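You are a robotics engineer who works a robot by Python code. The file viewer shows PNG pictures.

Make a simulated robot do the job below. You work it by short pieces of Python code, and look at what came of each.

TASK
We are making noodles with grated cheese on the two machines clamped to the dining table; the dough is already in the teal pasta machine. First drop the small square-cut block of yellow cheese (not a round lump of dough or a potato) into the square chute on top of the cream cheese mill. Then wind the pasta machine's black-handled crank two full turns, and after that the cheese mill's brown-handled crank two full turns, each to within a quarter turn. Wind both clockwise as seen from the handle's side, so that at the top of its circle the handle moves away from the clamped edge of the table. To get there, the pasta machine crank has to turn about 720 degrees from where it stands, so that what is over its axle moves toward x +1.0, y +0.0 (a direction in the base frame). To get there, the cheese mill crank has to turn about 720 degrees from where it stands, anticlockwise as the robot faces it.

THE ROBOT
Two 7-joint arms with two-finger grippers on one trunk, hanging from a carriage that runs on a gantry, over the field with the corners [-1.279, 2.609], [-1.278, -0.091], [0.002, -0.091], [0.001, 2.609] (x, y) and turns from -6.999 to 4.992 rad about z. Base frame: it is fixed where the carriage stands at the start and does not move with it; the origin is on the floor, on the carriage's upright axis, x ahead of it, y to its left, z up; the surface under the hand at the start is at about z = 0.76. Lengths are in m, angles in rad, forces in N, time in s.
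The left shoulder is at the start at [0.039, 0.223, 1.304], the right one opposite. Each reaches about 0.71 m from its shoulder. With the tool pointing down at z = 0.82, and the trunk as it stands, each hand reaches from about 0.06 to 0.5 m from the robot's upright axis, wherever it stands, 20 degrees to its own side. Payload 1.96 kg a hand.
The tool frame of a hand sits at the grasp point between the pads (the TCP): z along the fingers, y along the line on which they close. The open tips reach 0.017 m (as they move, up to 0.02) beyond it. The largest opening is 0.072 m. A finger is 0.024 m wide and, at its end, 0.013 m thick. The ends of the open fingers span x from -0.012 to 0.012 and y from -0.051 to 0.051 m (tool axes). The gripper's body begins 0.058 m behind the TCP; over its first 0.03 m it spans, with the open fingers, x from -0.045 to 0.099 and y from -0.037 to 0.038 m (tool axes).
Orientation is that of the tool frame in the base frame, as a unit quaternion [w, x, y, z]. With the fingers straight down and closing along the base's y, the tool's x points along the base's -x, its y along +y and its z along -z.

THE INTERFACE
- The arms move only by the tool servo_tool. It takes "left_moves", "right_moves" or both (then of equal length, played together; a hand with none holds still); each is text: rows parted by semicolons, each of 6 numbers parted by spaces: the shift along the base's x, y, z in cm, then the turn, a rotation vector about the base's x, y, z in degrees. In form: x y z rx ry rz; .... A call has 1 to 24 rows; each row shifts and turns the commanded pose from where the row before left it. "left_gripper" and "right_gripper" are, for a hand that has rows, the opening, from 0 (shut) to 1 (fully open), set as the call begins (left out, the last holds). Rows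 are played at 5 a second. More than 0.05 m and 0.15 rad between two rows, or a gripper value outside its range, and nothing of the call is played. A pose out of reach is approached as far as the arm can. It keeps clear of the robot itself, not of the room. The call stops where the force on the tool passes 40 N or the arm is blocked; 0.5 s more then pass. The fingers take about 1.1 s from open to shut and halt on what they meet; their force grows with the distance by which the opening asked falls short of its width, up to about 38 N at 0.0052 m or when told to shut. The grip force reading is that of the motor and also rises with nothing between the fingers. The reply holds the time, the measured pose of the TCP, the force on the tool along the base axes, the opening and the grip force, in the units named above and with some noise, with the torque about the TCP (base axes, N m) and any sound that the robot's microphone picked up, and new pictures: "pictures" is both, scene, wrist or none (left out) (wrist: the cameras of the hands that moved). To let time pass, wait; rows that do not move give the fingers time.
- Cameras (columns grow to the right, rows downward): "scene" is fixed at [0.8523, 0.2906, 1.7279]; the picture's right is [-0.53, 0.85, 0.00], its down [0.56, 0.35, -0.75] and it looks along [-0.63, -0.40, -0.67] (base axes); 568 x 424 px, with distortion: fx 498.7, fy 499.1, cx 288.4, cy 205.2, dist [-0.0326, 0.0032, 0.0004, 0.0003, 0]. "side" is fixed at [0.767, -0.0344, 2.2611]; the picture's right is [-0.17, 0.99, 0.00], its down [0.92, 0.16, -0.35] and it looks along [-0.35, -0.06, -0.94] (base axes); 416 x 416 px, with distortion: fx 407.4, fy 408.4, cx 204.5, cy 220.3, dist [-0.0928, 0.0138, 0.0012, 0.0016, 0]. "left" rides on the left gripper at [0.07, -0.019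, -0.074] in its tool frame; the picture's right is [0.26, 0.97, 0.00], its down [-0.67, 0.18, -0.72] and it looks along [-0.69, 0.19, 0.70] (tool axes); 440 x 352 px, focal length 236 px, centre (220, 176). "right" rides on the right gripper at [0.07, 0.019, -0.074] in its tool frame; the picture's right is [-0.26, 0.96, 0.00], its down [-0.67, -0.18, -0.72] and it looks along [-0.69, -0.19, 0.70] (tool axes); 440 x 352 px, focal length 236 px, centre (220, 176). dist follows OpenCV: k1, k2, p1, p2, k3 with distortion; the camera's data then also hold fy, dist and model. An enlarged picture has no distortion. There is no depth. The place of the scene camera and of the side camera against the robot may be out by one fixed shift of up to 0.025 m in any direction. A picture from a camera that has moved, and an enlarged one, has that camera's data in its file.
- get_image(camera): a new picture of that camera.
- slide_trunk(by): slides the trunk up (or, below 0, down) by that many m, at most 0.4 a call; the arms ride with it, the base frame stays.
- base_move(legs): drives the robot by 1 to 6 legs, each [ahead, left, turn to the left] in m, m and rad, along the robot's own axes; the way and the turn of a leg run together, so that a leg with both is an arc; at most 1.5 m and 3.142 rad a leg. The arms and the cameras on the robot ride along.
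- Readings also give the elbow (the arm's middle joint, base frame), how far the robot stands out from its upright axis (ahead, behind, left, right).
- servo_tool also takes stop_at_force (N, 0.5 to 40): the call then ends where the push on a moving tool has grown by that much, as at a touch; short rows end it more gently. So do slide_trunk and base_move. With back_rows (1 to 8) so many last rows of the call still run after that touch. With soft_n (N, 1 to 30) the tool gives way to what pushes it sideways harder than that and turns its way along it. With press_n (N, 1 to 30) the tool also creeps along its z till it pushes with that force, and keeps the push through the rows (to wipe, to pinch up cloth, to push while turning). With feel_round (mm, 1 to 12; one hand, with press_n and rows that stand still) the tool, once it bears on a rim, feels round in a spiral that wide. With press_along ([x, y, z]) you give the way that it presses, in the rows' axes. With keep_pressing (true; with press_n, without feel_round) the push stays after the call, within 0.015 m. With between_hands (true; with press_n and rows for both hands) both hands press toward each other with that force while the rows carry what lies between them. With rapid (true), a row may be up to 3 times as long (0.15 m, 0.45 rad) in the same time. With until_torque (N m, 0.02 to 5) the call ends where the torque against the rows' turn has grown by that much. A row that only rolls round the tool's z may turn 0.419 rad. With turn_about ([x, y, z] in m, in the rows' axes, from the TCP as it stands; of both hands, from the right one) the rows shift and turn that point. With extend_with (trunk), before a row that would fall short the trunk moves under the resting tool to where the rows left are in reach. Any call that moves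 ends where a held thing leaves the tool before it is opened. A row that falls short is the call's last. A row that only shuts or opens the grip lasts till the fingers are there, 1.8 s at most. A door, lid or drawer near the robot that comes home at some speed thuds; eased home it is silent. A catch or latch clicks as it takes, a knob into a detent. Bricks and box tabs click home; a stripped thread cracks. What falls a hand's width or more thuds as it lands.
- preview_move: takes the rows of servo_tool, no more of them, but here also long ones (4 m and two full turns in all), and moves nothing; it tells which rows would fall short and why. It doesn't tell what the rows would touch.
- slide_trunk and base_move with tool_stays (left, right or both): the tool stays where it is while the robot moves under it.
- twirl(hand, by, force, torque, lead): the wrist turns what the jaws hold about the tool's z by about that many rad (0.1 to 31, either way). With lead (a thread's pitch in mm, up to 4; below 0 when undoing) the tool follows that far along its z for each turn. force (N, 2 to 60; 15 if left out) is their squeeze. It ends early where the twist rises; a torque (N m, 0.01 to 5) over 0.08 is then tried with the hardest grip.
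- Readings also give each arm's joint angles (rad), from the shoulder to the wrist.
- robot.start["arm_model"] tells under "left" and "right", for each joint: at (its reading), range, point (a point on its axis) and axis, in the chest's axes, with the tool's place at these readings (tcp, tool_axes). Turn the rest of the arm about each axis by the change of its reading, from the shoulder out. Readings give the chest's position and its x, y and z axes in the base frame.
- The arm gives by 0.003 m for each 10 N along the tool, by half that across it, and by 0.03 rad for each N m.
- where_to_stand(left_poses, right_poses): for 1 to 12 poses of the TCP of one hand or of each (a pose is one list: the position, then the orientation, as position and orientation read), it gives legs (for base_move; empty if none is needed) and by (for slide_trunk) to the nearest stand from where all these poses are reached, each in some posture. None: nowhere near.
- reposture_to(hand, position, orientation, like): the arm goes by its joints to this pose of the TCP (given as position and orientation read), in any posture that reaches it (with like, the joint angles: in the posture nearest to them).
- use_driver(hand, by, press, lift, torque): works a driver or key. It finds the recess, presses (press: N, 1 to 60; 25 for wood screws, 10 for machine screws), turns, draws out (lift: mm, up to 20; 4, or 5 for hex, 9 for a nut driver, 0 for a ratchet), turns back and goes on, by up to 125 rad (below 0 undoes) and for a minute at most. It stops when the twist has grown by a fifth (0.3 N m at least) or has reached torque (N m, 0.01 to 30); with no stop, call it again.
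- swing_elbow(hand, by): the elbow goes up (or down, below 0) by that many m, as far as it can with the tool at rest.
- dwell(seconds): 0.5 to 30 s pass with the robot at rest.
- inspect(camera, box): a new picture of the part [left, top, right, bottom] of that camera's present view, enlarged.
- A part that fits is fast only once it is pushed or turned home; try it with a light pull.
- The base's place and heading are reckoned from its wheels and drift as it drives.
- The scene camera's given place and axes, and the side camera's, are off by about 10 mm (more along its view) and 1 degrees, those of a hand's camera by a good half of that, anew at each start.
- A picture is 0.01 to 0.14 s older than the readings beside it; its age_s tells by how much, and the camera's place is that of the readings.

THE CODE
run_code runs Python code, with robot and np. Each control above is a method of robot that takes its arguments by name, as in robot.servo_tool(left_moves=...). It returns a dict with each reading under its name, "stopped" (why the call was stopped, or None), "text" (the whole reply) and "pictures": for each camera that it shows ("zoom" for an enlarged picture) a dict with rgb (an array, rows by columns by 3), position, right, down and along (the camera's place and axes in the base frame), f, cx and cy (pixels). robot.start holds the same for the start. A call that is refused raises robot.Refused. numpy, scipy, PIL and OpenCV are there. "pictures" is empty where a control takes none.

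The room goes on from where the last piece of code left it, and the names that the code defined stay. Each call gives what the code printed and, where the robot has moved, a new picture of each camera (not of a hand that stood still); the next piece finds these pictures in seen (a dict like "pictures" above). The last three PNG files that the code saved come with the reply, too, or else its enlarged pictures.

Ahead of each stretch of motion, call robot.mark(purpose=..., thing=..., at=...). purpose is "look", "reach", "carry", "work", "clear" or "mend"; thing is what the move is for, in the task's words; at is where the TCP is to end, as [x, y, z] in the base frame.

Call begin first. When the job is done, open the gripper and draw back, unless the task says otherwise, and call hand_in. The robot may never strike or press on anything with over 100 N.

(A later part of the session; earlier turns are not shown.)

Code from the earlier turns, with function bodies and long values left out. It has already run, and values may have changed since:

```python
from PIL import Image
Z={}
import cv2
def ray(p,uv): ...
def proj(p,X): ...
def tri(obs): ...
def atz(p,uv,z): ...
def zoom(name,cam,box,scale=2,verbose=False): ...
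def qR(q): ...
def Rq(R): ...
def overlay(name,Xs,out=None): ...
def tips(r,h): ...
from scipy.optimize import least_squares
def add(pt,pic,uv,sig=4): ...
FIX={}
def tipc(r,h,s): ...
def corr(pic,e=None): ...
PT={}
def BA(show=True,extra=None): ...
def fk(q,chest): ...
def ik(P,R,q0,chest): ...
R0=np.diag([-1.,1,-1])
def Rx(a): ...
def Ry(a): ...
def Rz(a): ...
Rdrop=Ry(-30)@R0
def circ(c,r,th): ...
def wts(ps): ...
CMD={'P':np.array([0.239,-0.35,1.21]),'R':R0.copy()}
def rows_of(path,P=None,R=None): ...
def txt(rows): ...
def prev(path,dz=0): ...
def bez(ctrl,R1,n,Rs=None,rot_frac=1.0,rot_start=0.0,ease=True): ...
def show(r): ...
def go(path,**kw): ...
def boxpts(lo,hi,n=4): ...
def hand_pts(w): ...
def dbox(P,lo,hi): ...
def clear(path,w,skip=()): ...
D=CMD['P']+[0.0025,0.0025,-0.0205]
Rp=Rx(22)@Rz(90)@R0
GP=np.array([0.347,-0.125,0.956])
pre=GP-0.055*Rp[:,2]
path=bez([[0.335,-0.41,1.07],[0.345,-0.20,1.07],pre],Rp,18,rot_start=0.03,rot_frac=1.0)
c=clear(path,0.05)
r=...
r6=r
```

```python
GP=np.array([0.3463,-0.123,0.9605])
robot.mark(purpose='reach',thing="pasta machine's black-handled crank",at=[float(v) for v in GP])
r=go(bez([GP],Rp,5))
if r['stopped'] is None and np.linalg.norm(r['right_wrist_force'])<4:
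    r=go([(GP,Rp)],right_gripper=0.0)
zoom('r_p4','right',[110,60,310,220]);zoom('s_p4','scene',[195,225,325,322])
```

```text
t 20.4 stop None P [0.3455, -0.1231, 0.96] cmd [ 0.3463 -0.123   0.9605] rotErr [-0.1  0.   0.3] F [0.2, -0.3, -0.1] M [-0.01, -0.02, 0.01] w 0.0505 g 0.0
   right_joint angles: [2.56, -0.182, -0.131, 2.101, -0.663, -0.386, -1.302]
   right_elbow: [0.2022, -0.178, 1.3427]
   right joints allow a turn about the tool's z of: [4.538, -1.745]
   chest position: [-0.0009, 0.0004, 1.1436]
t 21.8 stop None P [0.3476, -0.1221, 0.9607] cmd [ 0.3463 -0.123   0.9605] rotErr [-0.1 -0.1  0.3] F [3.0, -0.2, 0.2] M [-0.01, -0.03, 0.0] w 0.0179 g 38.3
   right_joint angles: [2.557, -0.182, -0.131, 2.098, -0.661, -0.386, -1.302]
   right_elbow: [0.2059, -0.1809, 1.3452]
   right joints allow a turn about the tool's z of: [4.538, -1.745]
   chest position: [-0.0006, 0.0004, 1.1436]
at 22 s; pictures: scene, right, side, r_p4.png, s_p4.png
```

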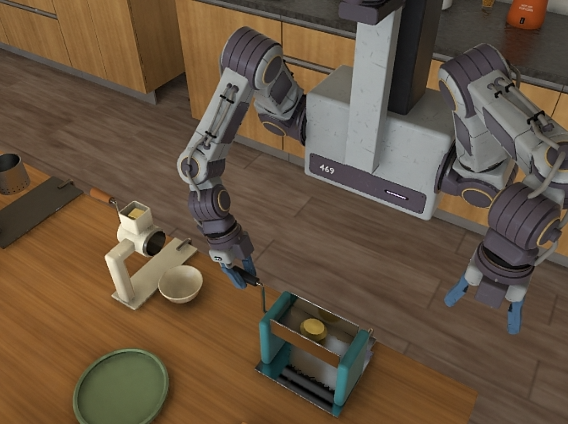

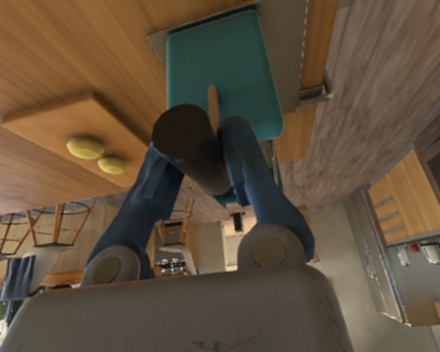

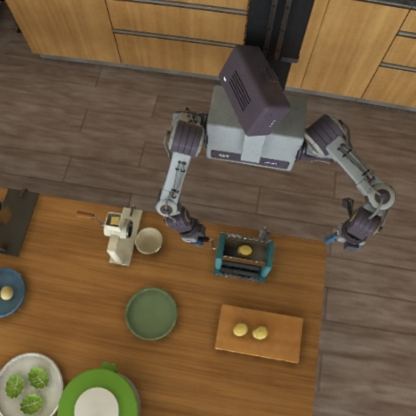

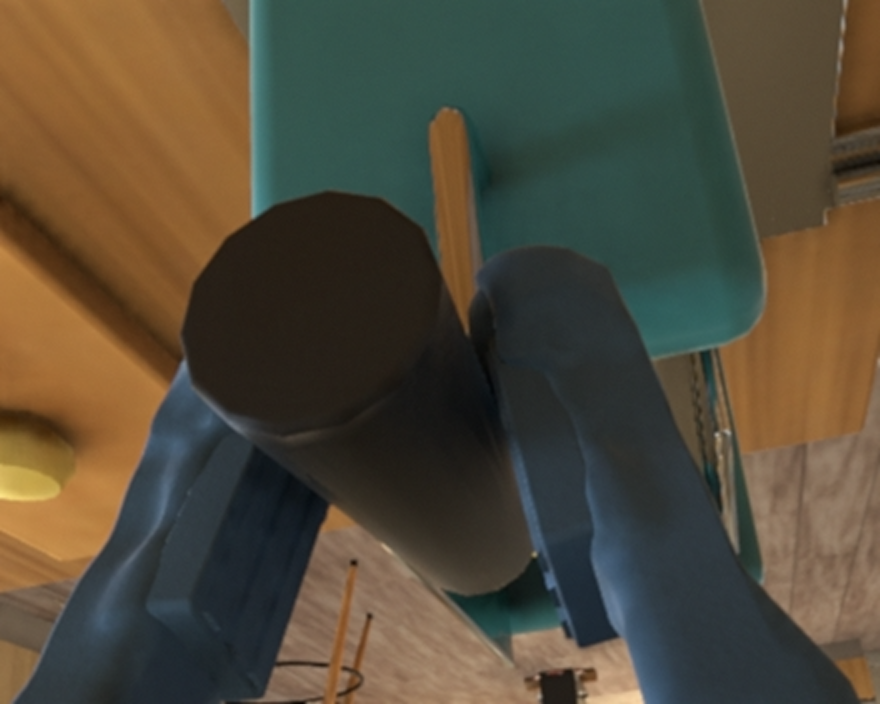

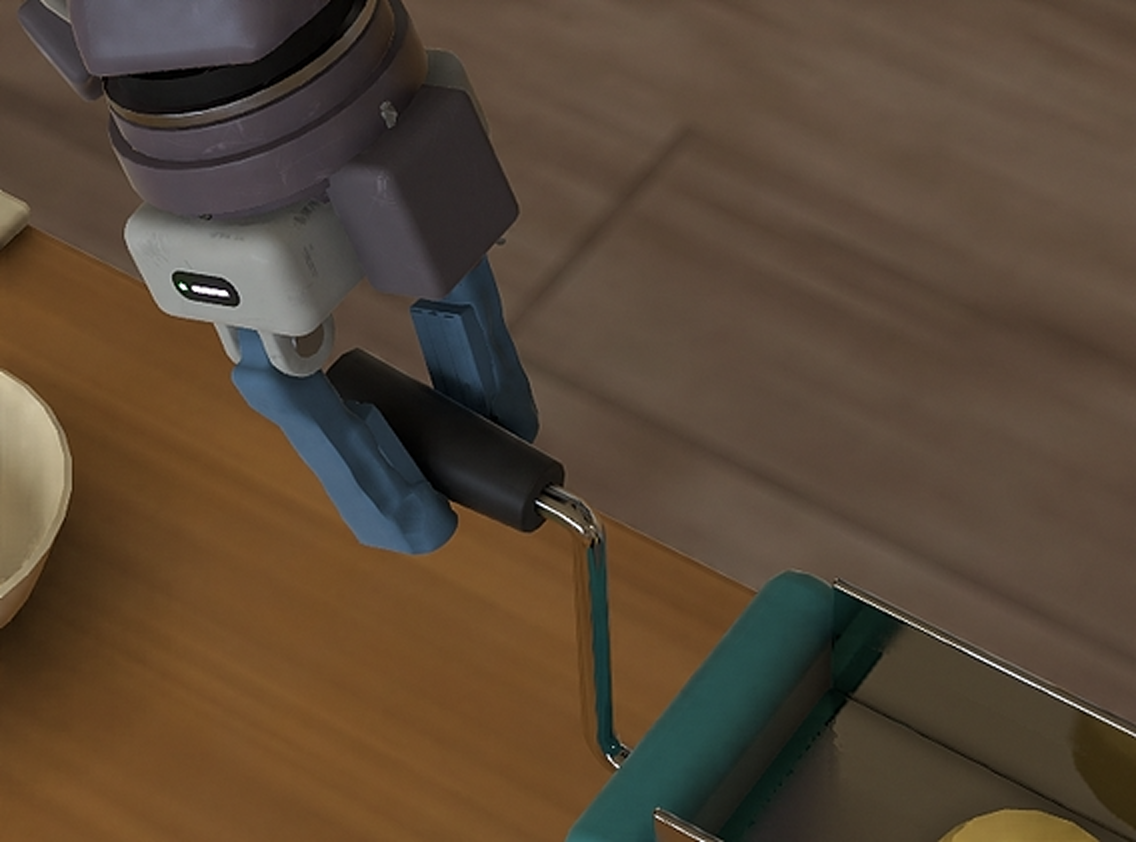

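```python
CP=np.array([0.3473,-0.123,0.8755]);RP=0.085
robot.mark(purpose='work',thing="pasta machine's black-handled crank",at=[float(v) for v in circ(CP,RP,0)])
r=go([(circ(CP,RP,t),Rp) for t in range(10,121,10)])
zoom('r_p5','right',[110,60,310,220])
```

```text
t 24.8 stop None P [0.4295, -0.1219, 0.8381] cmd [ 0.4209 -0.123   0.833 ] rotErr [ 0.3  0.3 -0. ] F [18.6, 4.4, 5.4] M [0.16, 0.56, 0.04] w 0.0058 g 37.6
   right_joint angles: [1.986, -0.103, -0.122, 1.536, -0.59, -0.375, -1.279]
   right_elbow: [0.2878, -0.197, 1.2243]
   right joints allow a turn about the tool's z of: [5.236, -1.92]
   chest position: [0.0032, 0.0025, 1.1439]
at 25 s; pictures: scene, right, side, r_p5.png
```

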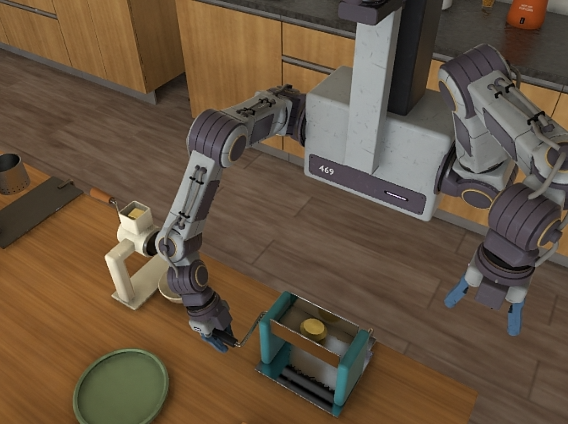

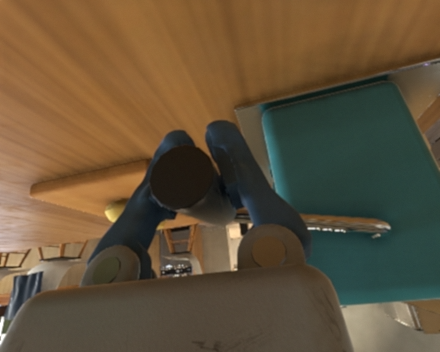

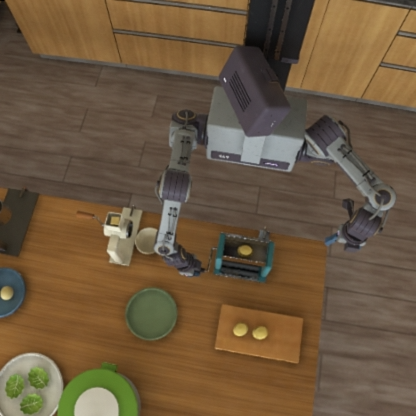

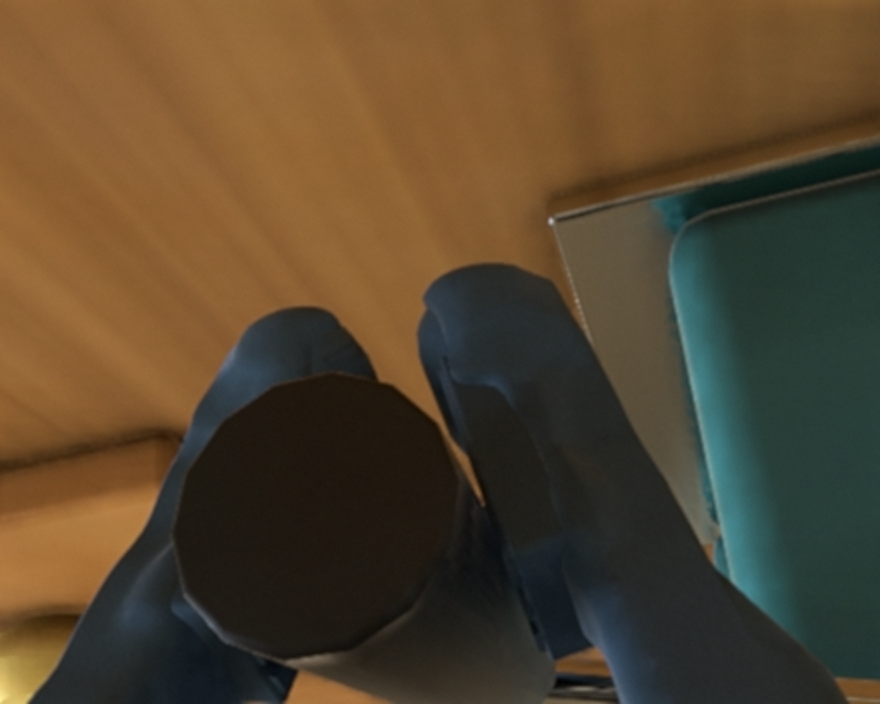

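```python
r7=r
zoom('s_p5','scene',[180,285,290,368]);zoom('d_p5','side',[160,222,230,292]);zoom('r_p6','right',[135,135,235,215])
for n in ('r_p6',):
    im=np.clip((Z[n]['rgb']/255.)**0.5*300,0,255).astype(np.uint8);Image.fromarray(im).save(n+'.png')
```

```text
at 25 s; pictures: s_p5.png, d_p5.png, r_p6.png
```

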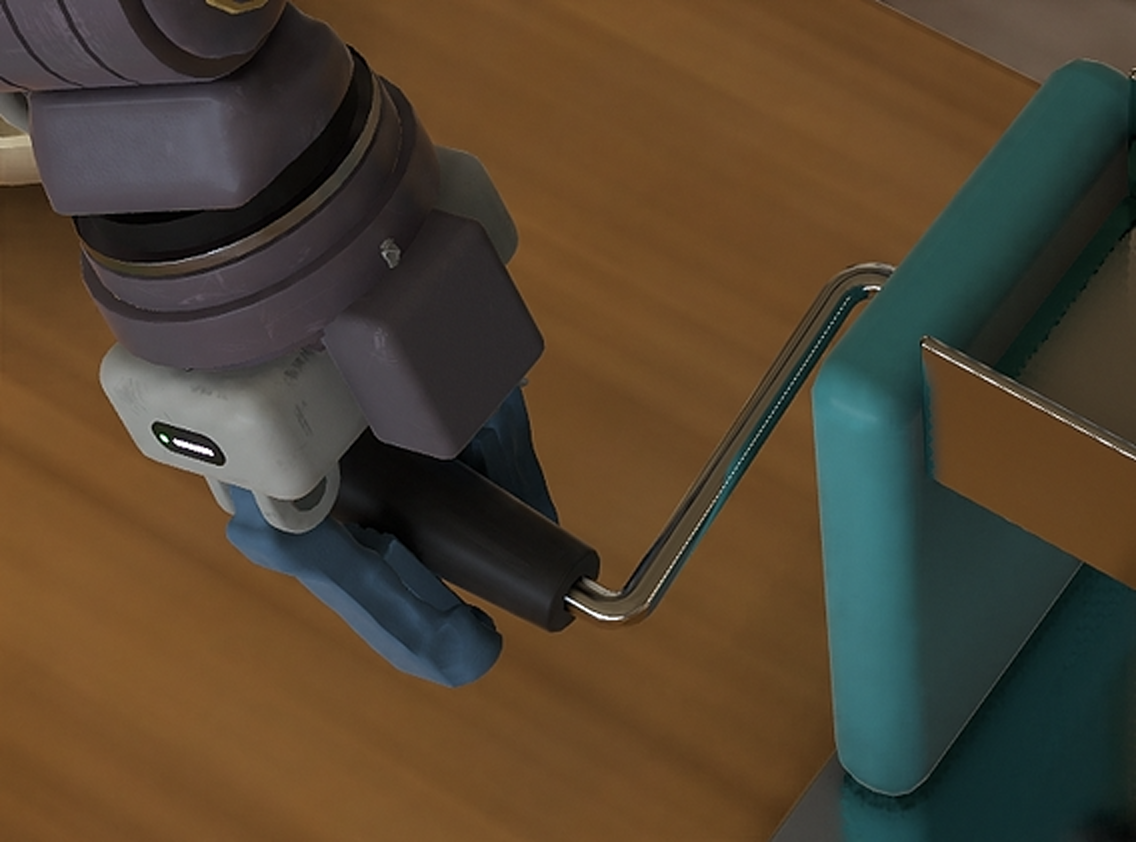

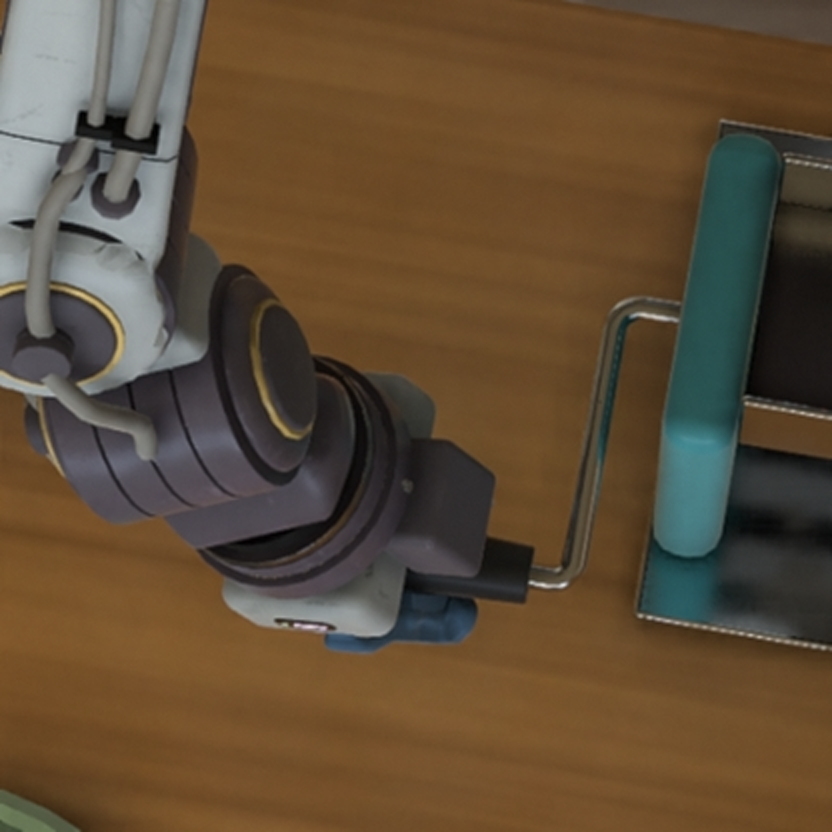

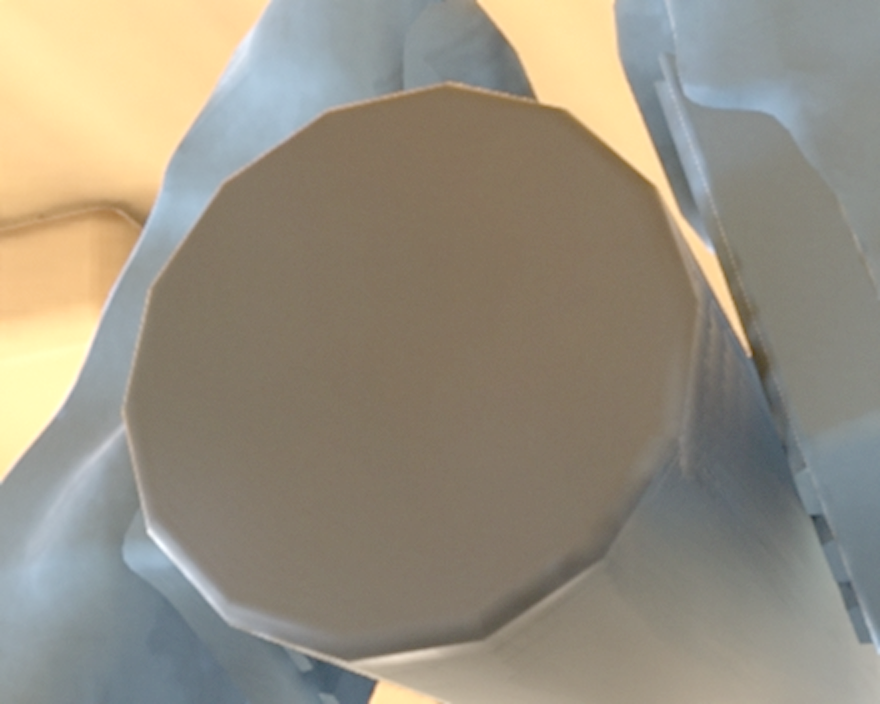

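```python
def aty(pic,uv,y):
    o,d=ray(corr(pic),uv);return o+d*(y-o[1])/d[1]
AX=np.array([0.3466,0,0.872])
X,e=tri([(corr('s_p5'),(576,590)),(corr('d_p5'),(530,574))]);print(X,e,np.degrees(np.arctan2(X[0]-AX[0],X[2]-AX[2])),np.hypot(X[0]-AX[0],X[2]-AX[2]))
def poly(pic,V):
    P=np.array([aty(pic,v,-0.148) for v in V])[:,[0,2]]
    s=least_squares(lambda x:np.linalg.norm(P-x[:2],axis=1)-x[2],[*P.mean(0),0.012])
    c=s.x[:2];print(pic,s.x.round(4),np.degrees(np.arctan2(*(P-c).T)).round(0))
poly('r_p6',[(447,82),(563,107),(654,185),(700,305),(680,440),(603,560),(483,640),(345,660),(228,623),(146,531),(123,413),(148,290),(222,184),(327,112)])
poly('r_p4',[(329,191),(380,197),(419,226),(441,272),(283,436),(194,385),(181,338),(194,281),(228,235),(275,205)])
poly('r_p3',[(353,246),(386,249),(412,265),(425,292),(259,334),(269,301),(290,273),(321,254),(269,364)])
im=np.clip((Z['r_p4']['rgb'][150:480,140:500]/255.)**0.5*300,0,255).astype(np.uint8);Image.fromarray(cv2.resize(im,None,fx=2,fy=2,interpolation=cv2.INTER_CUBIC)).save('t.png')
```

```text
[ 0.4288 -0.0908  0.8527] [0.0001, 0.0001] 103.21332132394447 0.08443535989145778
r_p6 [0.4292 0.8524 0.0118] [-168. -142. -115.  -89.  -63.  -38.  -13.   14.   39.   65.   91.  116.
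  141.  167.]
r_p4 [0.3468 0.9584 0.0117] [-168. -143. -118.  -92.   12.   64.   89.  117.  143.  167.]
r_p3 [0.3466 0.9583 0.0116] [-167. -142. -115.  -88.   91.  119.  145.  170.   62.]
at 25 s; pictures: t.png
```

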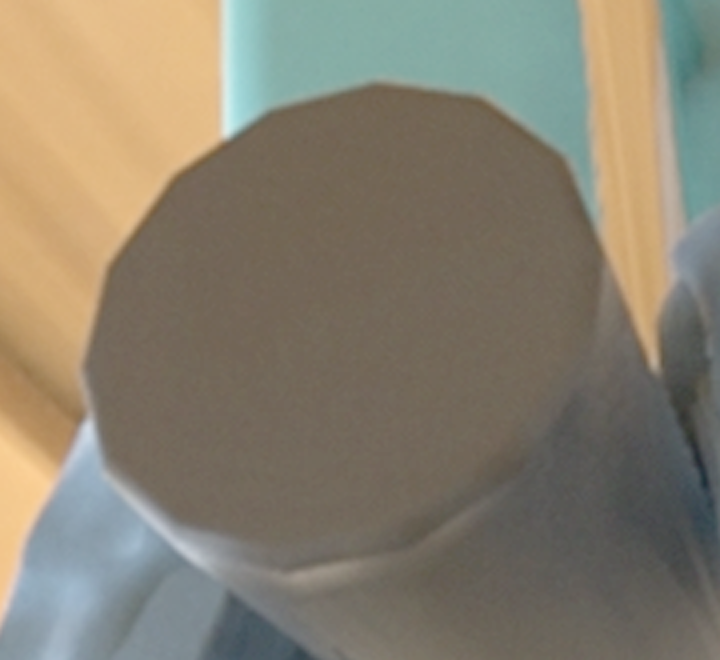

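```python
import time
def sim(phases,par,init,R=0.085,dt=5e-4):
    # 2D: x right, z up, axle at origin. phases: list of (w0, rows[(x,z,beta)])
    mu,tau,damp,ox,oz,K=[np.array(v,float) for v in zip(*par)];n=len(mu)
    r_=0.0108;kn=6e4;kt=4e4
    th=np.full(n,np.radians(init[0]));w=np.full(n,init[1]);cur=np.array(init[2],float)
    px=cur[0]+ox;pz=cur[1]+oz;vx=np.zeros(n);vz=np.zeros(n);om=np.zeros(n);f={1:np.zeros(n),-1:np.zeros(n)}
    log=[];hp=None;bp=np.radians(cur[2]);I=0.002;m=2.0
    for w0,rows in phases:
        for row in list(rows)+[rows[-1]]*2:
            row=np.array(row,float);N_=int(0.2/dt);Fmax=np.zeros(n);low=np.full(n,9.)
            for k in range(N_):
                c=cur+(row-cur)*(k+1)/N_;b=np.radians(c[2]);cb,sb=np.cos(b),np.sin(b)
                s,co=np.sin(th),np.cos(th);dx=R*s-px;dz=R*co-pz
                u=dx*cb-dz*sb;h=dx*sb+dz*cb
                if hp is None: hp=h
                al=0.297-w*7.03;ca,sa=np.cos(al),np.sin(al)
                Fu=0;Fv=0;T=0;SN=0;dg=om*dt-(b-bp)
                for sg in (1,-1):
                    N=np.maximum(0,kn*(0.0116-((w/2+(h+0.016)*sa/ca)-sg*u)*ca))
                    slip=(h-hp)/ca-sg*r_*dg
                    f[sg]=np.clip(f[sg]-kt*slip,-mu*N,mu*N)
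                    Fu=Fu-sg*N*ca+sg*f[sg]*sa;Fv=Fv+N*sa+f[sg]*ca;T=T-sg*f[sg]*r_;SN=SN+N
                hp=h;bp=b
                Fx=Fu*cb+Fv*sb;Fz=-Fu*sb+Fv*cb
                om=om+dt*(R*(Fx*co-Fz*s)+T-damp*om)/I
                om=np.sign(om)*np.maximum(0,np.abs(om)-dt*tau/I);th=th+om*dt
                vx=vx+dt*(K*(c[0]+ox-px)-Fx-100*vx)/m;vz=vz+dt*(1.2*K*(c[1]+oz-pz)-Fz-100*vz)/m;px=px+vx*dt;pz=pz+vz*dt
                Fm=np.clip(7300*(w-w0),-38,38) if w0>0 else 38
                w=np.maximum(0,w+dt*np.clip((SN/2*(0.052-h)/0.052-Fm)/300,-.065,.065))
                Fmax=np.maximum(Fmax,np.hypot(Fx,Fz));low=np.minimum(low,pz-0.0215*cb-(w/2+0.010)*abs(sb))
            cur=row;log.append(np.array([np.degrees(th),h*1000,w*1000,-Fx,-Fz,Fmax,(low+0.111)*1000]))
    return np.array(log)
par=[(mu,tau,0.05,0,0,2200) for mu in (0.5,0.7,0.9,1.2) for tau in (0.2,0.35,0.5,0.7)]
t=time.time()
L=sim([(0,[(0.085*np.sin(np.radians(a)),0.085*np.cos(np.radians(a))+0.003,0) for a in range(0,121,10)])],par,(0,0.018,(0,0.088,0)))
print(time.time()-t)
np.set_printoptions(suppress=True,linewidth=160)
for p,l in zip(par,L[-1].T): print(p[:2],l.round(1))
```

```text
0.49600839614868164
(0.5, 0.2) [105.9  16.7   4.2  17.5  -1.2  17.5  49.6]
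(0.5, 0.35) [105.5  16.7   4.2  17.9   0.5  17.9  50.2]
(0.5, 0.5) [105.1  16.6   4.3  18.2   2.1  18.3  50.8]
(0.5, 0.7) [104.5  16.6   4.3  18.7   4.3  19.2  51.6]
(0.7, 0.2) [105.6  16.5   4.4  17.7   0.5  17.7  50.2]
(0.7, 0.35) [105.2  16.5   4.5  18.1   2.2  18.2  50.8]
(0.7, 0.5) [104.7  16.4   4.5  18.4   3.8  18.8  51.4]
(0.7, 0.7) [104.2  16.4   4.6  18.9   6.   19.8  52.3]
(0.9, 0.2) [105.3  16.3   4.6  17.9   2.1  18.   50.8]
(0.9, 0.35) [104.9  16.3   4.7  18.2   3.7  18.6  51.4]
(0.9, 0.5) [104.5  16.2   4.7  18.6   5.4  19.3  52. ]
(0.9, 0.7) [103.9  16.2   4.7  19.    7.6  20.5  52.9]
(1.2, 0.2) [105.   16.1   4.8  18.1   3.7  18.6  51.4]
(1.2, 0.35) [104.6  16.1   4.9  18.4   5.4  19.3  52. ]
(1.2, 0.5) [104.2  16.    4.9  18.7   7.   20.2  52.7]
(1.2, 0.7) [103.6  16.    4.9  19.2   9.2  21.4  53.5]
at 25 s; pictures: none, as the robot has not moved
```

```python
def simv(rows,w0s,par,th0,w_0,R=0.085,dt=1e-3,rowt=0.2,table=-0.111):
    # rows (nrow+1,3,n); w0s (nrow,n); par (6,n)
    F32=np.float32
    rows=rows.astype(F32);w0s=w0s.astype(F32)
    mu,tau,damp,ox,oz,K,dr=par.astype(F32);n=len(mu)
    r_=0.0105;kn=4e4;kt=3e4
    th=(np.radians(th0)*np.ones(n)).astype(F32);w=(w_0*np.ones(n)).astype(F32);cur=rows[0]
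    z=lambda:np.zeros(n,F32)
    px=cur[0]+ox;pz=cur[1]+oz;vx=z();vz=z();om=z();f={1:z(),-1:z()}
    log=[];hp=None;bp=cur[2];I=0.002;m=2.0
    for row,w0 in zip(rows[1:],w0s):
        N_=int(rowt/dt);Fmax=z();low=z()+9;d=(row-cur)/N_
        for k in range(N_):
            c=cur+d*(k+1);b=c[2];cb,sb=np.cos(b),np.sin(b)
            s,co=np.sin(th),np.cos(th);dx=R*s-px;dz=R*co-pz
            u=dx*cb-dz*sb;h=dx*sb+dz*cb
            if hp is None: hp=h
            al=0.297-w*7.03;ca,sa=np.cos(al),np.sin(al)
            Fu=0;Fv=0;T=0;SN=0;dg=r_*(om*dt-(b-bp));pen=0.0118+dr-(w/2*ca+(h+0.016)*sa);uc=u*ca;dh=(h-hp)/ca
            for sg in (1,-1):
                N=np.maximum(0,kn*(pen+sg*uc));l=mu*N
                f[sg]=np.minimum(np.maximum(f[sg]-kt*(dh-sg*dg),-l),l)
                Fu=Fu+sg*(f[sg]*sa-N*ca);Fv=Fv+N*sa+f[sg]*ca;T=T-f[sg]*(sg*r_);SN=SN+N
            hp=h;bp=b
            Fx=Fu*cb+Fv*sb;Fz=Fv*cb-Fu*sb
            om=om+(R*(Fx*co-Fz*s)+T-damp*om)*(dt/I)
            om=np.sign(om)*np.maximum(0,np.abs(om)-tau*(dt/I));th=th+om*dt
            ex=K*(c[0]+ox-px);ez=1.2*K*(c[1]+oz-pz)
            vx=vx+(ex-Fx-100*(vx-d[0]/dt))*(dt/m);vz=vz+(ez-Fz-100*(vz-d[1]/dt))*(dt/m);px=px+vx*dt;pz=pz+vz*dt
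            Fm=np.minimum(7300*(w-w0),38)
            w=np.maximum(0,w+dt*np.clip((SN/2*(0.052-h)/0.052-Fm)/300,-.065,.065))
            if k%20==19: Fmax=np.maximum(Fmax,np.hypot(ex,ez));low=np.minimum(low,pz-0.0215*cb-(w/2+0.010)*abs(sb))
        cur=row;log.append(np.array([np.degrees(th),h*1000,w*1000,-Fx,-Fz,Fmax,(low-table)*1000,Fm]))
    return np.array(log)
def four(c,t):
    out=c[0]*np.ones_like(t)
    for k in range(1,(len(c)-1)//2+1): out=out+c[2*k-1]*np.cos(k*t)+c[2*k]*np.sin(k*t)
    return out
def traj(x,T,R=0.085):
    t=np.radians(np.array(T,float))[:,None]
    b=np.radians(np.clip(four(x[1:4],t)*3,-35,35));h=four(x[4:11],t)/1000;u=four(x[11:18],t)/1000
    return np.stack([R*np.sin(t)-u*np.cos(b)-h*np.sin(b),R*np.cos(t)+u*np.sin(b)-h*np.cos(b),b],1)
PS=np.array([(0.9,0.5,0.05,0,0,2200,0),(1.1,0.4,0.05,0.0015,0.0015,2200,0.0004),(0.7,0.7,0.1,-0.0015,0.0015,2000,-0.0004),(0.75,0.7,0.1,0.0015,-0.0015,1800,0),(1.0,0.55,0.15,-0.0015,-0.0015,2500,0.0003),(0.8,0.3,0.03,0,0,2000,-0.0003)]).T
TT=np.arange(0,556,15)
def cost(X):
    n=X.shape[1];k=PS.shape[1]
    Xr=np.repeat(X,k,1);P=np.tile(PS,(1,n))
    L=simv(traj(Xr,TT),np.tile(Xr[0]/1000,(len(TT)-1,1)),P,0,0.022,rowt=0.12)
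    c=L[2:,5].max(0)*0.6+0.6*L[:,5].mean(0)+3*np.maximum(0,6-L[:,6].min(0))+4*np.maximum(0,-5-L[:,1].min(0))+3*np.maximum(0,L[:,1].max(0)-17)
    c=np.nan_to_num(c,nan=1e4).reshape(n,k)
    return 0.5*c.mean(1)+0.5*c.max(1)+0.02*(X[1:4]**2).sum(0)+0.05*(X[[9,10,16,17]]**2).sum(0)
mean=np.zeros(18);mean[0]=14;mean[3]=-6;mean[4]=2
C=np.diag(np.r_[2,3,3,3,np.full(14,2.)]**2)
rg=np.random.default_rng(0)
def run(gens,tmax=40):
    global mean,C,best
    t=time.time()
    for g in range(gens):
        X=rg.multivariate_normal(mean,C,300).T;X[:,0]=mean
        c=cost(X);i=np.argsort(c)[:40];E=X[:,i]-mean[:,None]
        C=0.5*C+0.5*E@E.T/40;mean=X[:,i].mean(1);best=X[:,i[0]]
        print(round(c[0],1),round(c[i[0]],1),end=' | ')
        if time.time()-t>tmax:break
    print(time.time()-t,mean.round(1))
run(30)
```

```text
530.4 217.9 | 474.6 72.3 | 73.5 70.2 | 70.1 62.8 | 65.8 62.3 | 63.6 59.8 | 61.1 59.2 | 59.3 56.9 | 58.8 57.0 | 58.1 56.1 | 56.3 55.2 | 56.6 54.4 | 56.3 52.9 | 55.1 54.0 | 53.5 52.1 | 53.5 52.3 | 53.1 52.3 | 52.6 51.4 | 52.2 51.7 | 51.6 50.8 | 51.3 50.4 | 51.2 50.4 | 50.6 49.9 | 50.5 49.8 | 50.1 49.5 | 49.8 49.3 | 49.4 49.2 | 49.2 48.8 | 49.0 48.6 | 48.8 48.7 | 15.049615859985352 [16.2 -1.   1.5 -8.3  0.4  6.4 -3.2 -2.   1.1  2.7  2.9 -3.2  3.  -2.6 -6.4 -8.7  4.7  0.6]
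at 25 s; pictures: none, as the robot has not moved
```

```python
def report(L,T):
    for t,l in zip(T,L): print(int(t),'th %.0f..%.0f h %.0f..%.0f w %.0f Fmax'%(l[0].min(),l[0].max(),l[1].min(),l[1].max(),l[2,0]),l[5].round(0),'F0',l[3:5,0].round(0),'clr %.0f'%l[6].min(),'g',l[7].round(0))
Xr=np.repeat(mean[:,None],6,1)
L=simv(traj(Xr,TT),np.tile(Xr[0]/1000,(len(TT)-1,1)),PS,0,0.022,rowt=0.25)
report(L,TT[1:])
```

```text
15 th 15..19 h 4..7 w 17 Fmax [ 8.  7. 11. 11. 11.  5.] F0 [-7.  3.] clr 163 g [3. 7. 4. 4. 3. 2.]
30 th 34..37 h 0..3 w 17 Fmax [11. 15. 12. 12. 12.  9.] F0 [-14.  -6.] clr 153 g [ 9. 16.  6.  6.  8.  5.]
45 th 48..51 h -3..-0 w 19 Fmax [24. 28. 22. 22. 24. 21.] F0 [-26. -11.] clr 141 g [17. 24. 13. 14. 16. 13.]
60 th 60..62 h -6..-3 w 19 Fmax [28. 32. 25. 25. 28. 25.] F0 [-29.  -5.] clr 129 g [22. 29. 18. 19. 21. 18.]
75 th 70..73 h -4..-0 w 19 Fmax [27. 32. 24. 25. 27. 24.] F0 [-16.   4.] clr 112 g [18. 25. 13. 13. 16. 15.]
90 th 84..87 h -1..3 w 18 Fmax [16. 21. 14. 16. 14. 14.] F0 [6. 7.] clr 89 g [11. 19.  6.  7.  9.  8.]
105 th 100..103 h 2..6 w 18 Fmax [20. 17. 22. 17. 29. 17.] F0 [21.  3.] clr 62 g [10. 12. 11.  8. 13.  8.]
120 th 116..119 h 5..8 w 18 Fmax [27. 24. 28. 22. 36. 23.] F0 [26. -5.] clr 37 g [11. 10. 12.  9. 14.  9.]
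135 th 129..133 h 5..10 w 18 Fmax [29. 27. 31. 24. 38. 25.] F0 [ 26. -11.] clr 19 g [10.  9. 11.  9. 12.  7.]
150 th 139..145 h 1..10 w 17 Fmax [32. 31. 33. 27. 42. 21.] F0 [ 23. -15.] clr 8 g [ 9. 10. 10.  9. 12.  7.]
165 th 148..154 h -1..7 w 17 Fmax [29. 36. 28. 30. 42. 18.] F0 [ 18. -16.] clr 6 g [ 9.  9. 10.  9. 10.  8.]
180 th 161..165 h -3..2 w 18 Fmax [29. 37. 26. 28. 34. 23.] F0 [ 16. -25.] clr 4 g [13. 13. 13. 10. 13. 12.]
195 th 176..180 h -5..-0 w 18 Fmax [32. 41. 28. 27. 37. 26.] F0 [  9. -29.] clr 4 g [16. 17. 17. 14. 16. 15.]
210 th 193..198 h -6..-2 w 19 Fmax [32. 40. 28. 27. 36. 25.] F0 [  4. -21.] clr 5 g [20. 21. 20. 18. 20. 18.]
225 th 213..216 h -5..-1 w 19 Fmax [24. 32. 21. 22. 27. 18.] F0 [  4. -11.] clr 8 g [18. 22. 17. 17. 17. 17.]
240 th 232..235 h -2..2 w 18 Fmax [13. 19. 13. 16. 16.  8.] F0 [10. -2.] clr 18 g [12. 15. 11. 10. 11. 10.]
255 th 250..253 h 1..5 w 17 Fmax [13.  9. 17. 11. 16. 13.] F0 [16. -1.] clr 34 g [6. 8. 8. 6. 7. 6.]
270 th 266..270 h 3..7 w 17 Fmax [15. 11. 19. 12. 18. 14.] F0 [16. -6.] clr 53 g [7. 5. 9. 6. 8. 6.]
285 th 283..287 h 6..10 w 17 Fmax [15. 12. 19. 12. 18. 14.] F0 [ 12. -10.] clr 75 g [6. 5. 8. 4. 7. 5.]
300 th 295..305 h 2..13 w 17 Fmax [16. 16. 19. 13. 20. 13.] F0 [ 10. -15.] clr 98 g [6. 6. 7. 7. 7. 5.]
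315 th 308..322 h -1..17 w 17 Fmax [23. 25. 19. 12. 28. 19.] F0 [ 10. -24.] clr 120 g [ 7.  7.  9. 13.  8.  6.]
330 th 320..330 h -4..5 w 17 Fmax [24. 30. 15. 13. 30. 20.] F0 [-3. -9.] clr 135 g [ 7.  4. 16. 20.  6.  5.]
345 th 335..342 h -6..2 w 18 Fmax [14. 13. 20. 24. 14.  9.] F0 [-12.   6.] clr 153 g [13. 11. 19. 22. 12.  6.]
360 th 356..360 h 3..6 w 17 Fmax [15. 11. 23. 26. 20.  9.] F0 [-8.  5.] clr 166 g [3. 6. 6. 6. 5. 2.]
375 th 375..379 h 4..7 w 17 Fmax [10.  8. 13. 14. 14.  6.] F0 [-7.  3.] clr 163 g [2. 7. 4. 4. 3. 2.]
390 th 394..397 h 0..3 w 17 Fmax [11. 14. 12. 12. 12.  9.] F0 [-14.  -6.] clr 153 g [ 9. 16.  6.  6.  8.  5.]
405 th 408..411 h -3..-0 w 18 Fmax [24. 28. 22. 22. 24. 21.] F0 [-26. -11.] clr 141 g [17. 24. 13. 14. 16. 13.]
420 th 420..422 h -6..-3 w 19 Fmax [28. 32. 25. 25. 28. 25.] F0 [-29.  -5.] clr 129 g [22. 29. 18. 19. 21. 18.]
435 th 430..433 h -4..-0 w 19 Fmax [27. 32. 24. 25. 27. 24.] F0 [-16.   4.] clr 112 g [17. 25. 13. 13. 16. 15.]
450 th 444..447 h -1..3 w 18 Fmax [16. 21. 14. 16. 14. 14.] F0 [6. 7.] clr 89 g [11. 19.  6.  7.  9.  8.]
465 th 460..463 h 2..6 w 18 Fmax [20. 17. 22. 17. 29. 17.] F0 [21.  3.] clr 62 g [10. 12. 11.  8. 13.  8.]
480 th 476..479 h 5..8 w 18 Fmax [27. 24. 28. 22. 36. 23.] F0 [26. -5.] clr 37 g [11. 10. 12.  9. 14.  9.]
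495 th 489..493 h 5..10 w 18 Fmax [29. 27. 31. 24. 38. 25.] F0 [ 26. -11.] clr 19 g [10.  9. 11.  9. 12.  7.]
510 th 499..505 h 1..10 w 17 Fmax [32. 31. 32. 27. 42. 21.] F0 [ 23. -15.] clr 8 g [ 9. 10. 10.  9. 12.  7.]
525 th 508..514 h -1..7 w 17 Fmax [29. 36. 28. 30. 42. 18.] F0 [ 18. -16.] clr 6 g [ 9.  9. 10.  9. 10.  8.]
540 th 521..525 h -3..2 w 18 Fmax [29. 37. 26. 28. 34. 23.] F0 [ 16. -25.] clr 4 g [13. 13. 13. 10. 13. 12.]
555 th 536..540 h -5..-0 w 18 Fmax [32. 41. 28. 27. 37. 26.] F0 [  9. -29.] clr 4 g [16. 17. 17. 14. 16. 15.]
at 25 s; pictures: none, as the robot has not moved
```

```python
def kn(t,K): 
    K=np.array(K,float);return np.interp(np.array(t,float)%360,K[:,0],K[:,1],period=360)
def mk(T,hK,uK,bK,R=0.085):
    t=np.radians(T);b=np.radians(kn(T,bK));h=kn(T,hK)/1000;u=kn(T,uK)/1000
    return np.stack([R*np.sin(t)-u*np.cos(b)-h*np.sin(b),R*np.cos(t)+u*np.sin(b)-h*np.cos(b),b],1)
def wof(T,wK):
    out=[]
    for t in T[:-1]:
        c=[w for a,w in wK if a<=t%360]; out.append(c[-1] if c else wK[-1][1])
    return np.array(out)/1000
def test(hK,uK,bK,wK,T=np.arange(0,481,10),PS=PS,**kw):
    rows=np.repeat(mk(T,hK,uK,bK)[:,:,None],PS.shape[1],2)
    L=simv(rows,np.repeat(wof(T,wK)[:,None],PS.shape[1],1),PS,T[0],0.022,**kw);report(L,T[1:])
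bK=[(0,0),(60,-10),(100,-28),(130,-38),(140,-33),(160,-14),(180,0),(210,8),(270,8),(330,0)]
test([(0,10),(40,-4),(60,-4),(100,6.5),(130,14),(140,9),(150,3),(160,-1),(170,-3),(190,-3),(200,0),(210,6),(220,14),(230,16),(340,16)],
     [(0,-5),(40,-3),(60,-2),(80,0),(130,2),(140,6),(150,6),(180,5),(220,6),(230,3),(270,1),(300,0),(340,-3),(350,-6)],bK,[(60,-10),(130,20),(220,3),(340,20)])
```

```text
10 th 7..11 h 7..10 w 20 Fmax [ 8.  8. 10. 10.  9.  5.] F0 [-7. -5.] clr 163 g [3. 3. 4. 4. 4. 2.]
20 th 16..20 h 5..8 w 21 Fmax [10. 12. 11. 12. 11.  8.] F0 [-9. -8.] clr 161 g [4. 4. 5. 5. 4. 3.]
30 th 25..29 h 3..6 w 21 Fmax [13. 15. 12. 14. 13. 10.] F0 [-11.  -9.] clr 158 g [5. 6. 6. 6. 6. 4.]
40 th 34..37 h 1..5 w 21 Fmax [14. 17. 13. 15. 14. 12.] F0 [-13.  -8.] clr 153 g [6. 8. 6. 7. 6. 5.]
50 th 44..47 h -1..3 w 21 Fmax [14. 17. 13. 15. 14. 11.] F0 [-10.  -0.] clr 145 g [5. 7. 5. 5. 4. 4.]
60 th 49..58 h -3..6 w 20 Fmax [10. 13. 11. 12. 10.  7.] F0 [-8.  3.] clr 133 g [3. 5. 4. 4. 3. 2.]
70 th 52..67 h -1..21 w 16 Fmax [11. 13. 12. 13. 14.  8.] F0 [-6. 10.] clr 117 g [38. 38. 38. 38. 38. 38.]
80 th 52..77 h 1..40 w 15 Fmax [11. 13. 11. 12. 15.  8.] F0 [-1. 11.] clr 99 g [38. 38. 38. 38. 38. 38.]
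90 th 52..87 h 4..57 w 13 Fmax [11. 12.  0.  0. 18.  8.] F0 [ 2. 11.] clr 82 g [38. 38. 38. 38. 38. 38.]
100 th 52..98 h 7..71 w 11 Fmax [11. 11.  7.  8. 22.  8.] F0 [ 5. 10.] clr 67 g [38. 38. 38. 38. 38. 38.]
110 th 53..108 h 9..79 w 9 Fmax [12. 11. 34. 33. 25.  8.] F0 [7. 9.] clr 50 g [38. 38. 38. 38. 38. 38.]
120 th 60..118 h 11..80 w 7 Fmax [12. 11. 66. 58. 27.  9.] F0 [9. 8.] clr 34 g [38. 38. 38. 38. 38. 38.]
130 th 68..129 h 14..82 w 5 Fmax [13. 12. 97. 82. 29.  9.] F0 [10.  7.] clr 18 g [38. 38. 38. 38. 38. 38.]
140 th 74..141 h 12..82 w 18 Fmax [ 17.  16. 124. 105.  36.  10.] F0 [15. -5.] clr 3 g [-16.  -2. -52. -52. -52. -16.]
150 th 76..151 h 5..81 w 21 Fmax [ 17.  17. 129. 111.  27.   8.] F0 [13. -7.] clr -0 g [  4.   4. -36. -26.   5.   2.]
160 th 78..161 h 1..80 w 21 Fmax [ 14.  16. 131. 114.  20.   7.] F0 [11. -8.] clr -0 g [  5.   5. -35. -26.   6.   3.]
170 th 81..171 h -1..80 w 21 Fmax [ 14.  15. 139. 121.  19.   7.] F0 [ 9. -9.] clr -1 g [  5.   4. -36. -27.   6.   3.]
180 th 86..181 h -1..79 w 21 Fmax [ 13.  13. 147. 129.  17.   7.] F0 [ 7. -9.] clr 0 g [  4.   4. -38. -28.   5.   2.]
190 th 87..192 h -1..80 w 21 Fmax [ 12.  12. 168. 147.  16.   6.] F0 [ 6. -8.] clr -4 g [  4.   3. -43. -33.   5.   2.]
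200 th 88..202 h 0..80 w 20 Fmax [ 10.   9. 189. 166.  13.   5.] F0 [ 6. -2.] clr -10 g [  3.   3. -48. -37.   4.   2.]
210 th 91..211 h 2..80 w 20 Fmax [ 10.   9. 209. 183.  12.   5.] F0 [9. 4.] clr -22 g [  3.   3. -53. -42.   4.   2.]
220 th 93..220 h 9..80 w 20 Fmax [ 12.  11. 234. 203.  16.   7.] F0 [11.  5.] clr -43 g [  4.   3. -61. -47.   4.   2.]
230 th 93..230 h 10..80 w 8 Fmax [ 11.  11. 246. 219.  16.   7.] F0 [12.  2.] clr -60 g [ 38.  38. -22. -17.  38.  32.]
240 th 73..239 h 11..79 w 7 Fmax [ 13.  13. 256. 228.  17.   8.] F0 [11. -6.] clr -67 g [ 32.  38. -22.   4.  32.  18.]
250 th -19..250 h 13..133 w 6 Fmax [ 13.  13. 252.  37.  16.   7.] F0 [ 7. -9.] clr 15 g [ 25.  38. -13.   7.  25.  11.]
260 th -21..262 h 15..127 w 5 Fmax [11. 14. 35. 12. 14.  6.] F0 [  3. -10.] clr 38 g [ 18.  34. -21.   8.  18.   4.]
270 th -24..272 h 17..113 w 4 Fmax [10. 14. 45. 12. 13.  5.] F0 [ 1. -9.] clr 48 g [ 10.  25. -22.   9.  10.   2.]
280 th -27..282 h 19..98 w 3 Fmax [ 9. 13. 54. 13. 11.  5.] F0 [-1. -9.] clr 59 g [  3.  15. -21.  11.   3.   2.]
290 th -29..294 h 19..82 w 3 Fmax [ 8. 10. 58. 13. 12.  5.] F0 [  4. -11.] clr 71 g [  3.   5. -15.  11.   3.   2.]
300 th -30..304 h 19..65 w 4 Fmax [ 9.  9. 58. 13. 13.  6.] F0 [  2. -10.] clr 85 g [ 5.  3. -7. 12.  4.  3.]
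310 th -30..314 h 19..49 w 4 Fmax [10. 11. 53. 13. 13.  6.] F0 [  2. -14.] clr 100 g [ 6.  3. -0. 12.  7.  4.]
320 th -30..323 h 19..32 w 4 Fmax [11. 12. 42. 13. 13.  7.] F0 [ -4. -10.] clr 116 g [ 8.  6.  3. 12.  9.  6.]
330 th -29..332 h 19..21 w 4 Fmax [11. 14. 24. 13. 14.  7.] F0 [ -6. -10.] clr 133 g [ 9.  8.  4. 11. 11.  6.]
340 th -21..342 h 18..21 w 4 Fmax [11. 15. 13. 13. 14.  7.] F0 [-7. -9.] clr 143 g [10. 10.  8. 10. 11.  7.]
350 th -11..353 h 14..17 w 17 Fmax [11. 15. 13. 13. 14.  7.] F0 [-5. -6.] clr 150 g [-20. -19. -21. -19. -18. -23.]
360 th -2..362 h 11..15 w 20 Fmax [ 9.  8. 11. 11. 11.  5.] F0 [-6. -7.] clr 157 g [2. 2. 3. 3. 3. 1.]
370 th 7..371 h 8..13 w 20 Fmax [11. 11. 13. 13. 14.  6.] F0 [-7. -9.] clr 160 g [3. 3. 4. 4. 4. 2.]
380 th 16..380 h 6..11 w 21 Fmax [14. 15. 15. 16. 17.  8.] F0 [ -9. -12.] clr 159 g [4. 5. 5. 5. 5. 3.]
390 th 24..388 h 4..9 w 21 Fmax [16. 18. 16. 17. 18. 11.] F0 [-12. -12.] clr 156 g [6. 6. 7. 6. 6. 4.]
400 th 33..397 h 2..8 w 21 Fmax [17. 19. 16. 18. 18. 12.] F0 [-14. -10.] clr 151 g [7. 8. 7. 7. 7. 5.]
410 th 42..407 h 0..6 w 21 Fmax [16. 19. 15. 17. 18. 11.] F0 [-11.  -2.] clr 144 g [5. 7. 5. 6. 5. 4.]
420 th 49..418 h -2..6 w 20 Fmax [11. 14. 12. 13. 12.  7.] F0 [-8.  3.] clr 133 g [3. 5. 4. 4. 3. 2.]
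430 th 52..427 h -0..21 w 15 Fmax [12. 13. 12. 13. 14.  8.] F0 [-6.  9.] clr 117 g [38. 38. 38. 38. 38. 38.]
440 th 52..437 h 2..40 w 14 Fmax [11. 13. 11. 12. 15.  8.] F0 [-1. 11.] clr 99 g [38. 38. 38. 38. 38. 38.]
450 th 52..447 h 5..57 w 12 Fmax [11. 11.  0.  0. 18.  8.] F0 [ 3. 11.] clr 82 g [38. 38. 38. 38. 38. 38.]
460 th 52..458 h 8..71 w 10 Fmax [12. 11.  7.  8. 22.  8.] F0 [ 7. 10.] clr 67 g [38. 38. 38. 38. 38. 38.]
470 th 53..468 h 10..79 w 8 Fmax [13. 11. 34. 33. 25.  8.] F0 [9. 9.] clr 50 g [38. 38. 38. 38. 38. 38.]
480 th 60..478 h 12..80 w 6 Fmax [14. 12. 66. 58. 28.  9.] F0 [11.  7.] clr 34 g [38. 38. 38. 38. 38. 38.]
at 25 s; pictures: none, as the robot has not moved
```

```python
from scipy.interpolate import CubicSpline
KT=np.arange(0,360,20);NK=len(KT)
def basis(T): 
    E=np.vstack([np.eye(NK),np.eye(NK)[:1]]);return CubicSpline(np.r_[KT,360],E,bc_type='periodic')(np.array(T,float)%360)
def traj2(X,T,R=0.085):
    B=basis(T);t=np.radians(np.array(T,float))[:,None]
    h=B@X[:NK]/1000;u=B@X[NK:2*NK]/1000;b=np.radians(B@X[2*NK:3*NK])
    return np.stack([R*np.sin(t)-u*np.cos(b)-h*np.sin(b),R*np.cos(t)+u*np.sin(b)-h*np.cos(b),b],1)
PS=np.array([(0.9,0.5,0.05,0,0,2200,0),(1.1,0.42,0.05,0.0015,0.0012,2200,0.0003),(0.72,0.65,0.08,-0.0015,0.0012,2000,-0.0003),(0.75,0.65,0.08,0.0015,-0.0012,1800,0),(1.0,0.52,0.1,-0.0015,-0.0012,2400,0.0002),(0.8,0.35,0.03,0,0,2000,-0.0003)]).T
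class Opt:
    def __init__(s,bounds,w,hK,uK,bK,R=0.085,table=-0.111,PS=PS,bmin=-42,bmax=15):
        s.b=bounds;s.R=R;s.table=table;s.PS=PS;s.bmin=bmin;s.bmax=bmax
        s.m=np.r_[kn(KT,hK),kn(KT,uK),kn(KT,bK),w]
        d=np.abs(KT[:,None]-KT);d=np.minimum(d,360-d);Kk=np.exp(-(d/35.)**2)+0.02*np.eye(NK)
        from scipy.linalg import block_diag
        s.C=block_diag(Kk*2,Kk*2,Kk*16,np.eye(len(w))*1.5);s.C0=s.C.copy();s.T=np.arange(0,571,10)
    def idx(s,T): return (np.searchsorted(s.b,np.array(T)[:-1]%360,side='right')-1)%len(s.b)
    def simu(s,X,rowt=0.14,T=None):
        T=s.T if T is None else T
        Xr=np.repeat(X,s.PS.shape[1],1)
        return simv(traj2(Xr,T,s.R),Xr[3*NK+s.idx(T)]/1000,np.tile(s.PS,(1,X.shape[1])),T[0],0.022,R=s.R,rowt=rowt,table=s.table)
    def cost(s,X):
        L=s.simu(X)
        c=L[2:,5].max(0)*0.6+0.6*L[:,5].mean(0)+3*np.maximum(0,6-L[:,6].min(0))+4*np.maximum(0,-6-L[:,1].min(0))+3*np.maximum(0,L[:,1].max(0)-16)
        c=np.nan_to_num(c,nan=1e4).reshape(X.shape[1],-1)
        d2=lambda A:((np.roll(A,1,0)+np.roll(A,-1,0)-2*A)**2).sum(0)
        B=X[2*NK:3*NK]
        return 0.5*c.mean(1)+0.5*c.max(1)+0.006*d2(X[:NK])+0.006*d2(X[NK:2*NK])+0.004*d2(B)+0.0002*(B**2).sum(0)+np.maximum(0,s.bmin-B).sum(0)+np.maximum(0,B-s.bmax).sum(0)
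    def run(s,tmax):
        t=time.time();g=0
        while time.time()-t<tmax:
            X=rg.multivariate_normal(s.m,s.C,300).T;X[:,0]=s.m
            c=s.cost(X);i=np.argsort(c)[:50];E=X[:,i]-s.m[:,None]
            s.C=0.75*s.C+0.25*E@E.T/50+0.002*s.C0;s.m=X[:,i].mean(1);g+=1
        print(g,round(c[0],1),'\nh',s.m[:NK].round(),'\nu',s.m[NK:2*NK].round(),'\nb',s.m[2*NK:3*NK].round(),'w',s.m[3*NK:].round(1))
uK=[(0,-5),(40,-5),(60,-4),(80,-1),(130,2),(140,6),(150,7),(180,6),(220,6),(230,3),(270,1),(300,0),(340,-3),(350,-6)]
O4=Opt([50,130,220,340],[0,21,6,20],[(0,6),(40,-9),(60,-6),(100,5),(130,12),(140,4),(150,-2),(160,-6),(170,-8),(190,-8),(200,-3),(210,3),(220,10),(230,12),(340,12)],uK,bK)
O2=Opt([130,220],[21,3],[(0,-8),(40,-8),(60,-5),(100,5),(130,12),(140,4),(150,-2),(160,-6),(170,-8),(190,-8),(200,-5),(220,-3),(270,0),(340,-5)],uK,bK)
O4.run(25);O2.run(25)
```

```text
26 25.0 
h [ 6.  3. -3. -3.  1.  7. 12.  5. -6. -8. -4.  5.  9. 11. 12. 10.  8.  9.] 
u [-5. -5. -7. -6. -2.  1.  2.  1. -3. -3.  0.  3.  1.  2.  1. -0. -2. -3.] 
b [ -0.  -6. -13. -21. -29. -36. -39. -37. -21.  -5.   3.   4.   5.   4.   5.   5.   4.   2.] w [ 0.1 20.2  8.9 23.2]
26 30.7 
h [ 2.  0. -5. -6. -1.  5.  9.  2. -8. -9. -7. -6. -4. -1.  1.  1.  2.  2.] 
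u [ -7.  -7. -10.  -7.   0.   4.   5.   5.   4.   4.   4.   4.   3.   5.   4.  -1.  -3.  -6.] 
b [ -2.  -8. -11. -16. -24. -31. -36. -32. -17.  -3.   3.   6.   8.   6.   4.  -0.  -1.  -2.] w [20.3 14.5]
at 25 s; pictures: none, as the robot has not moved
```

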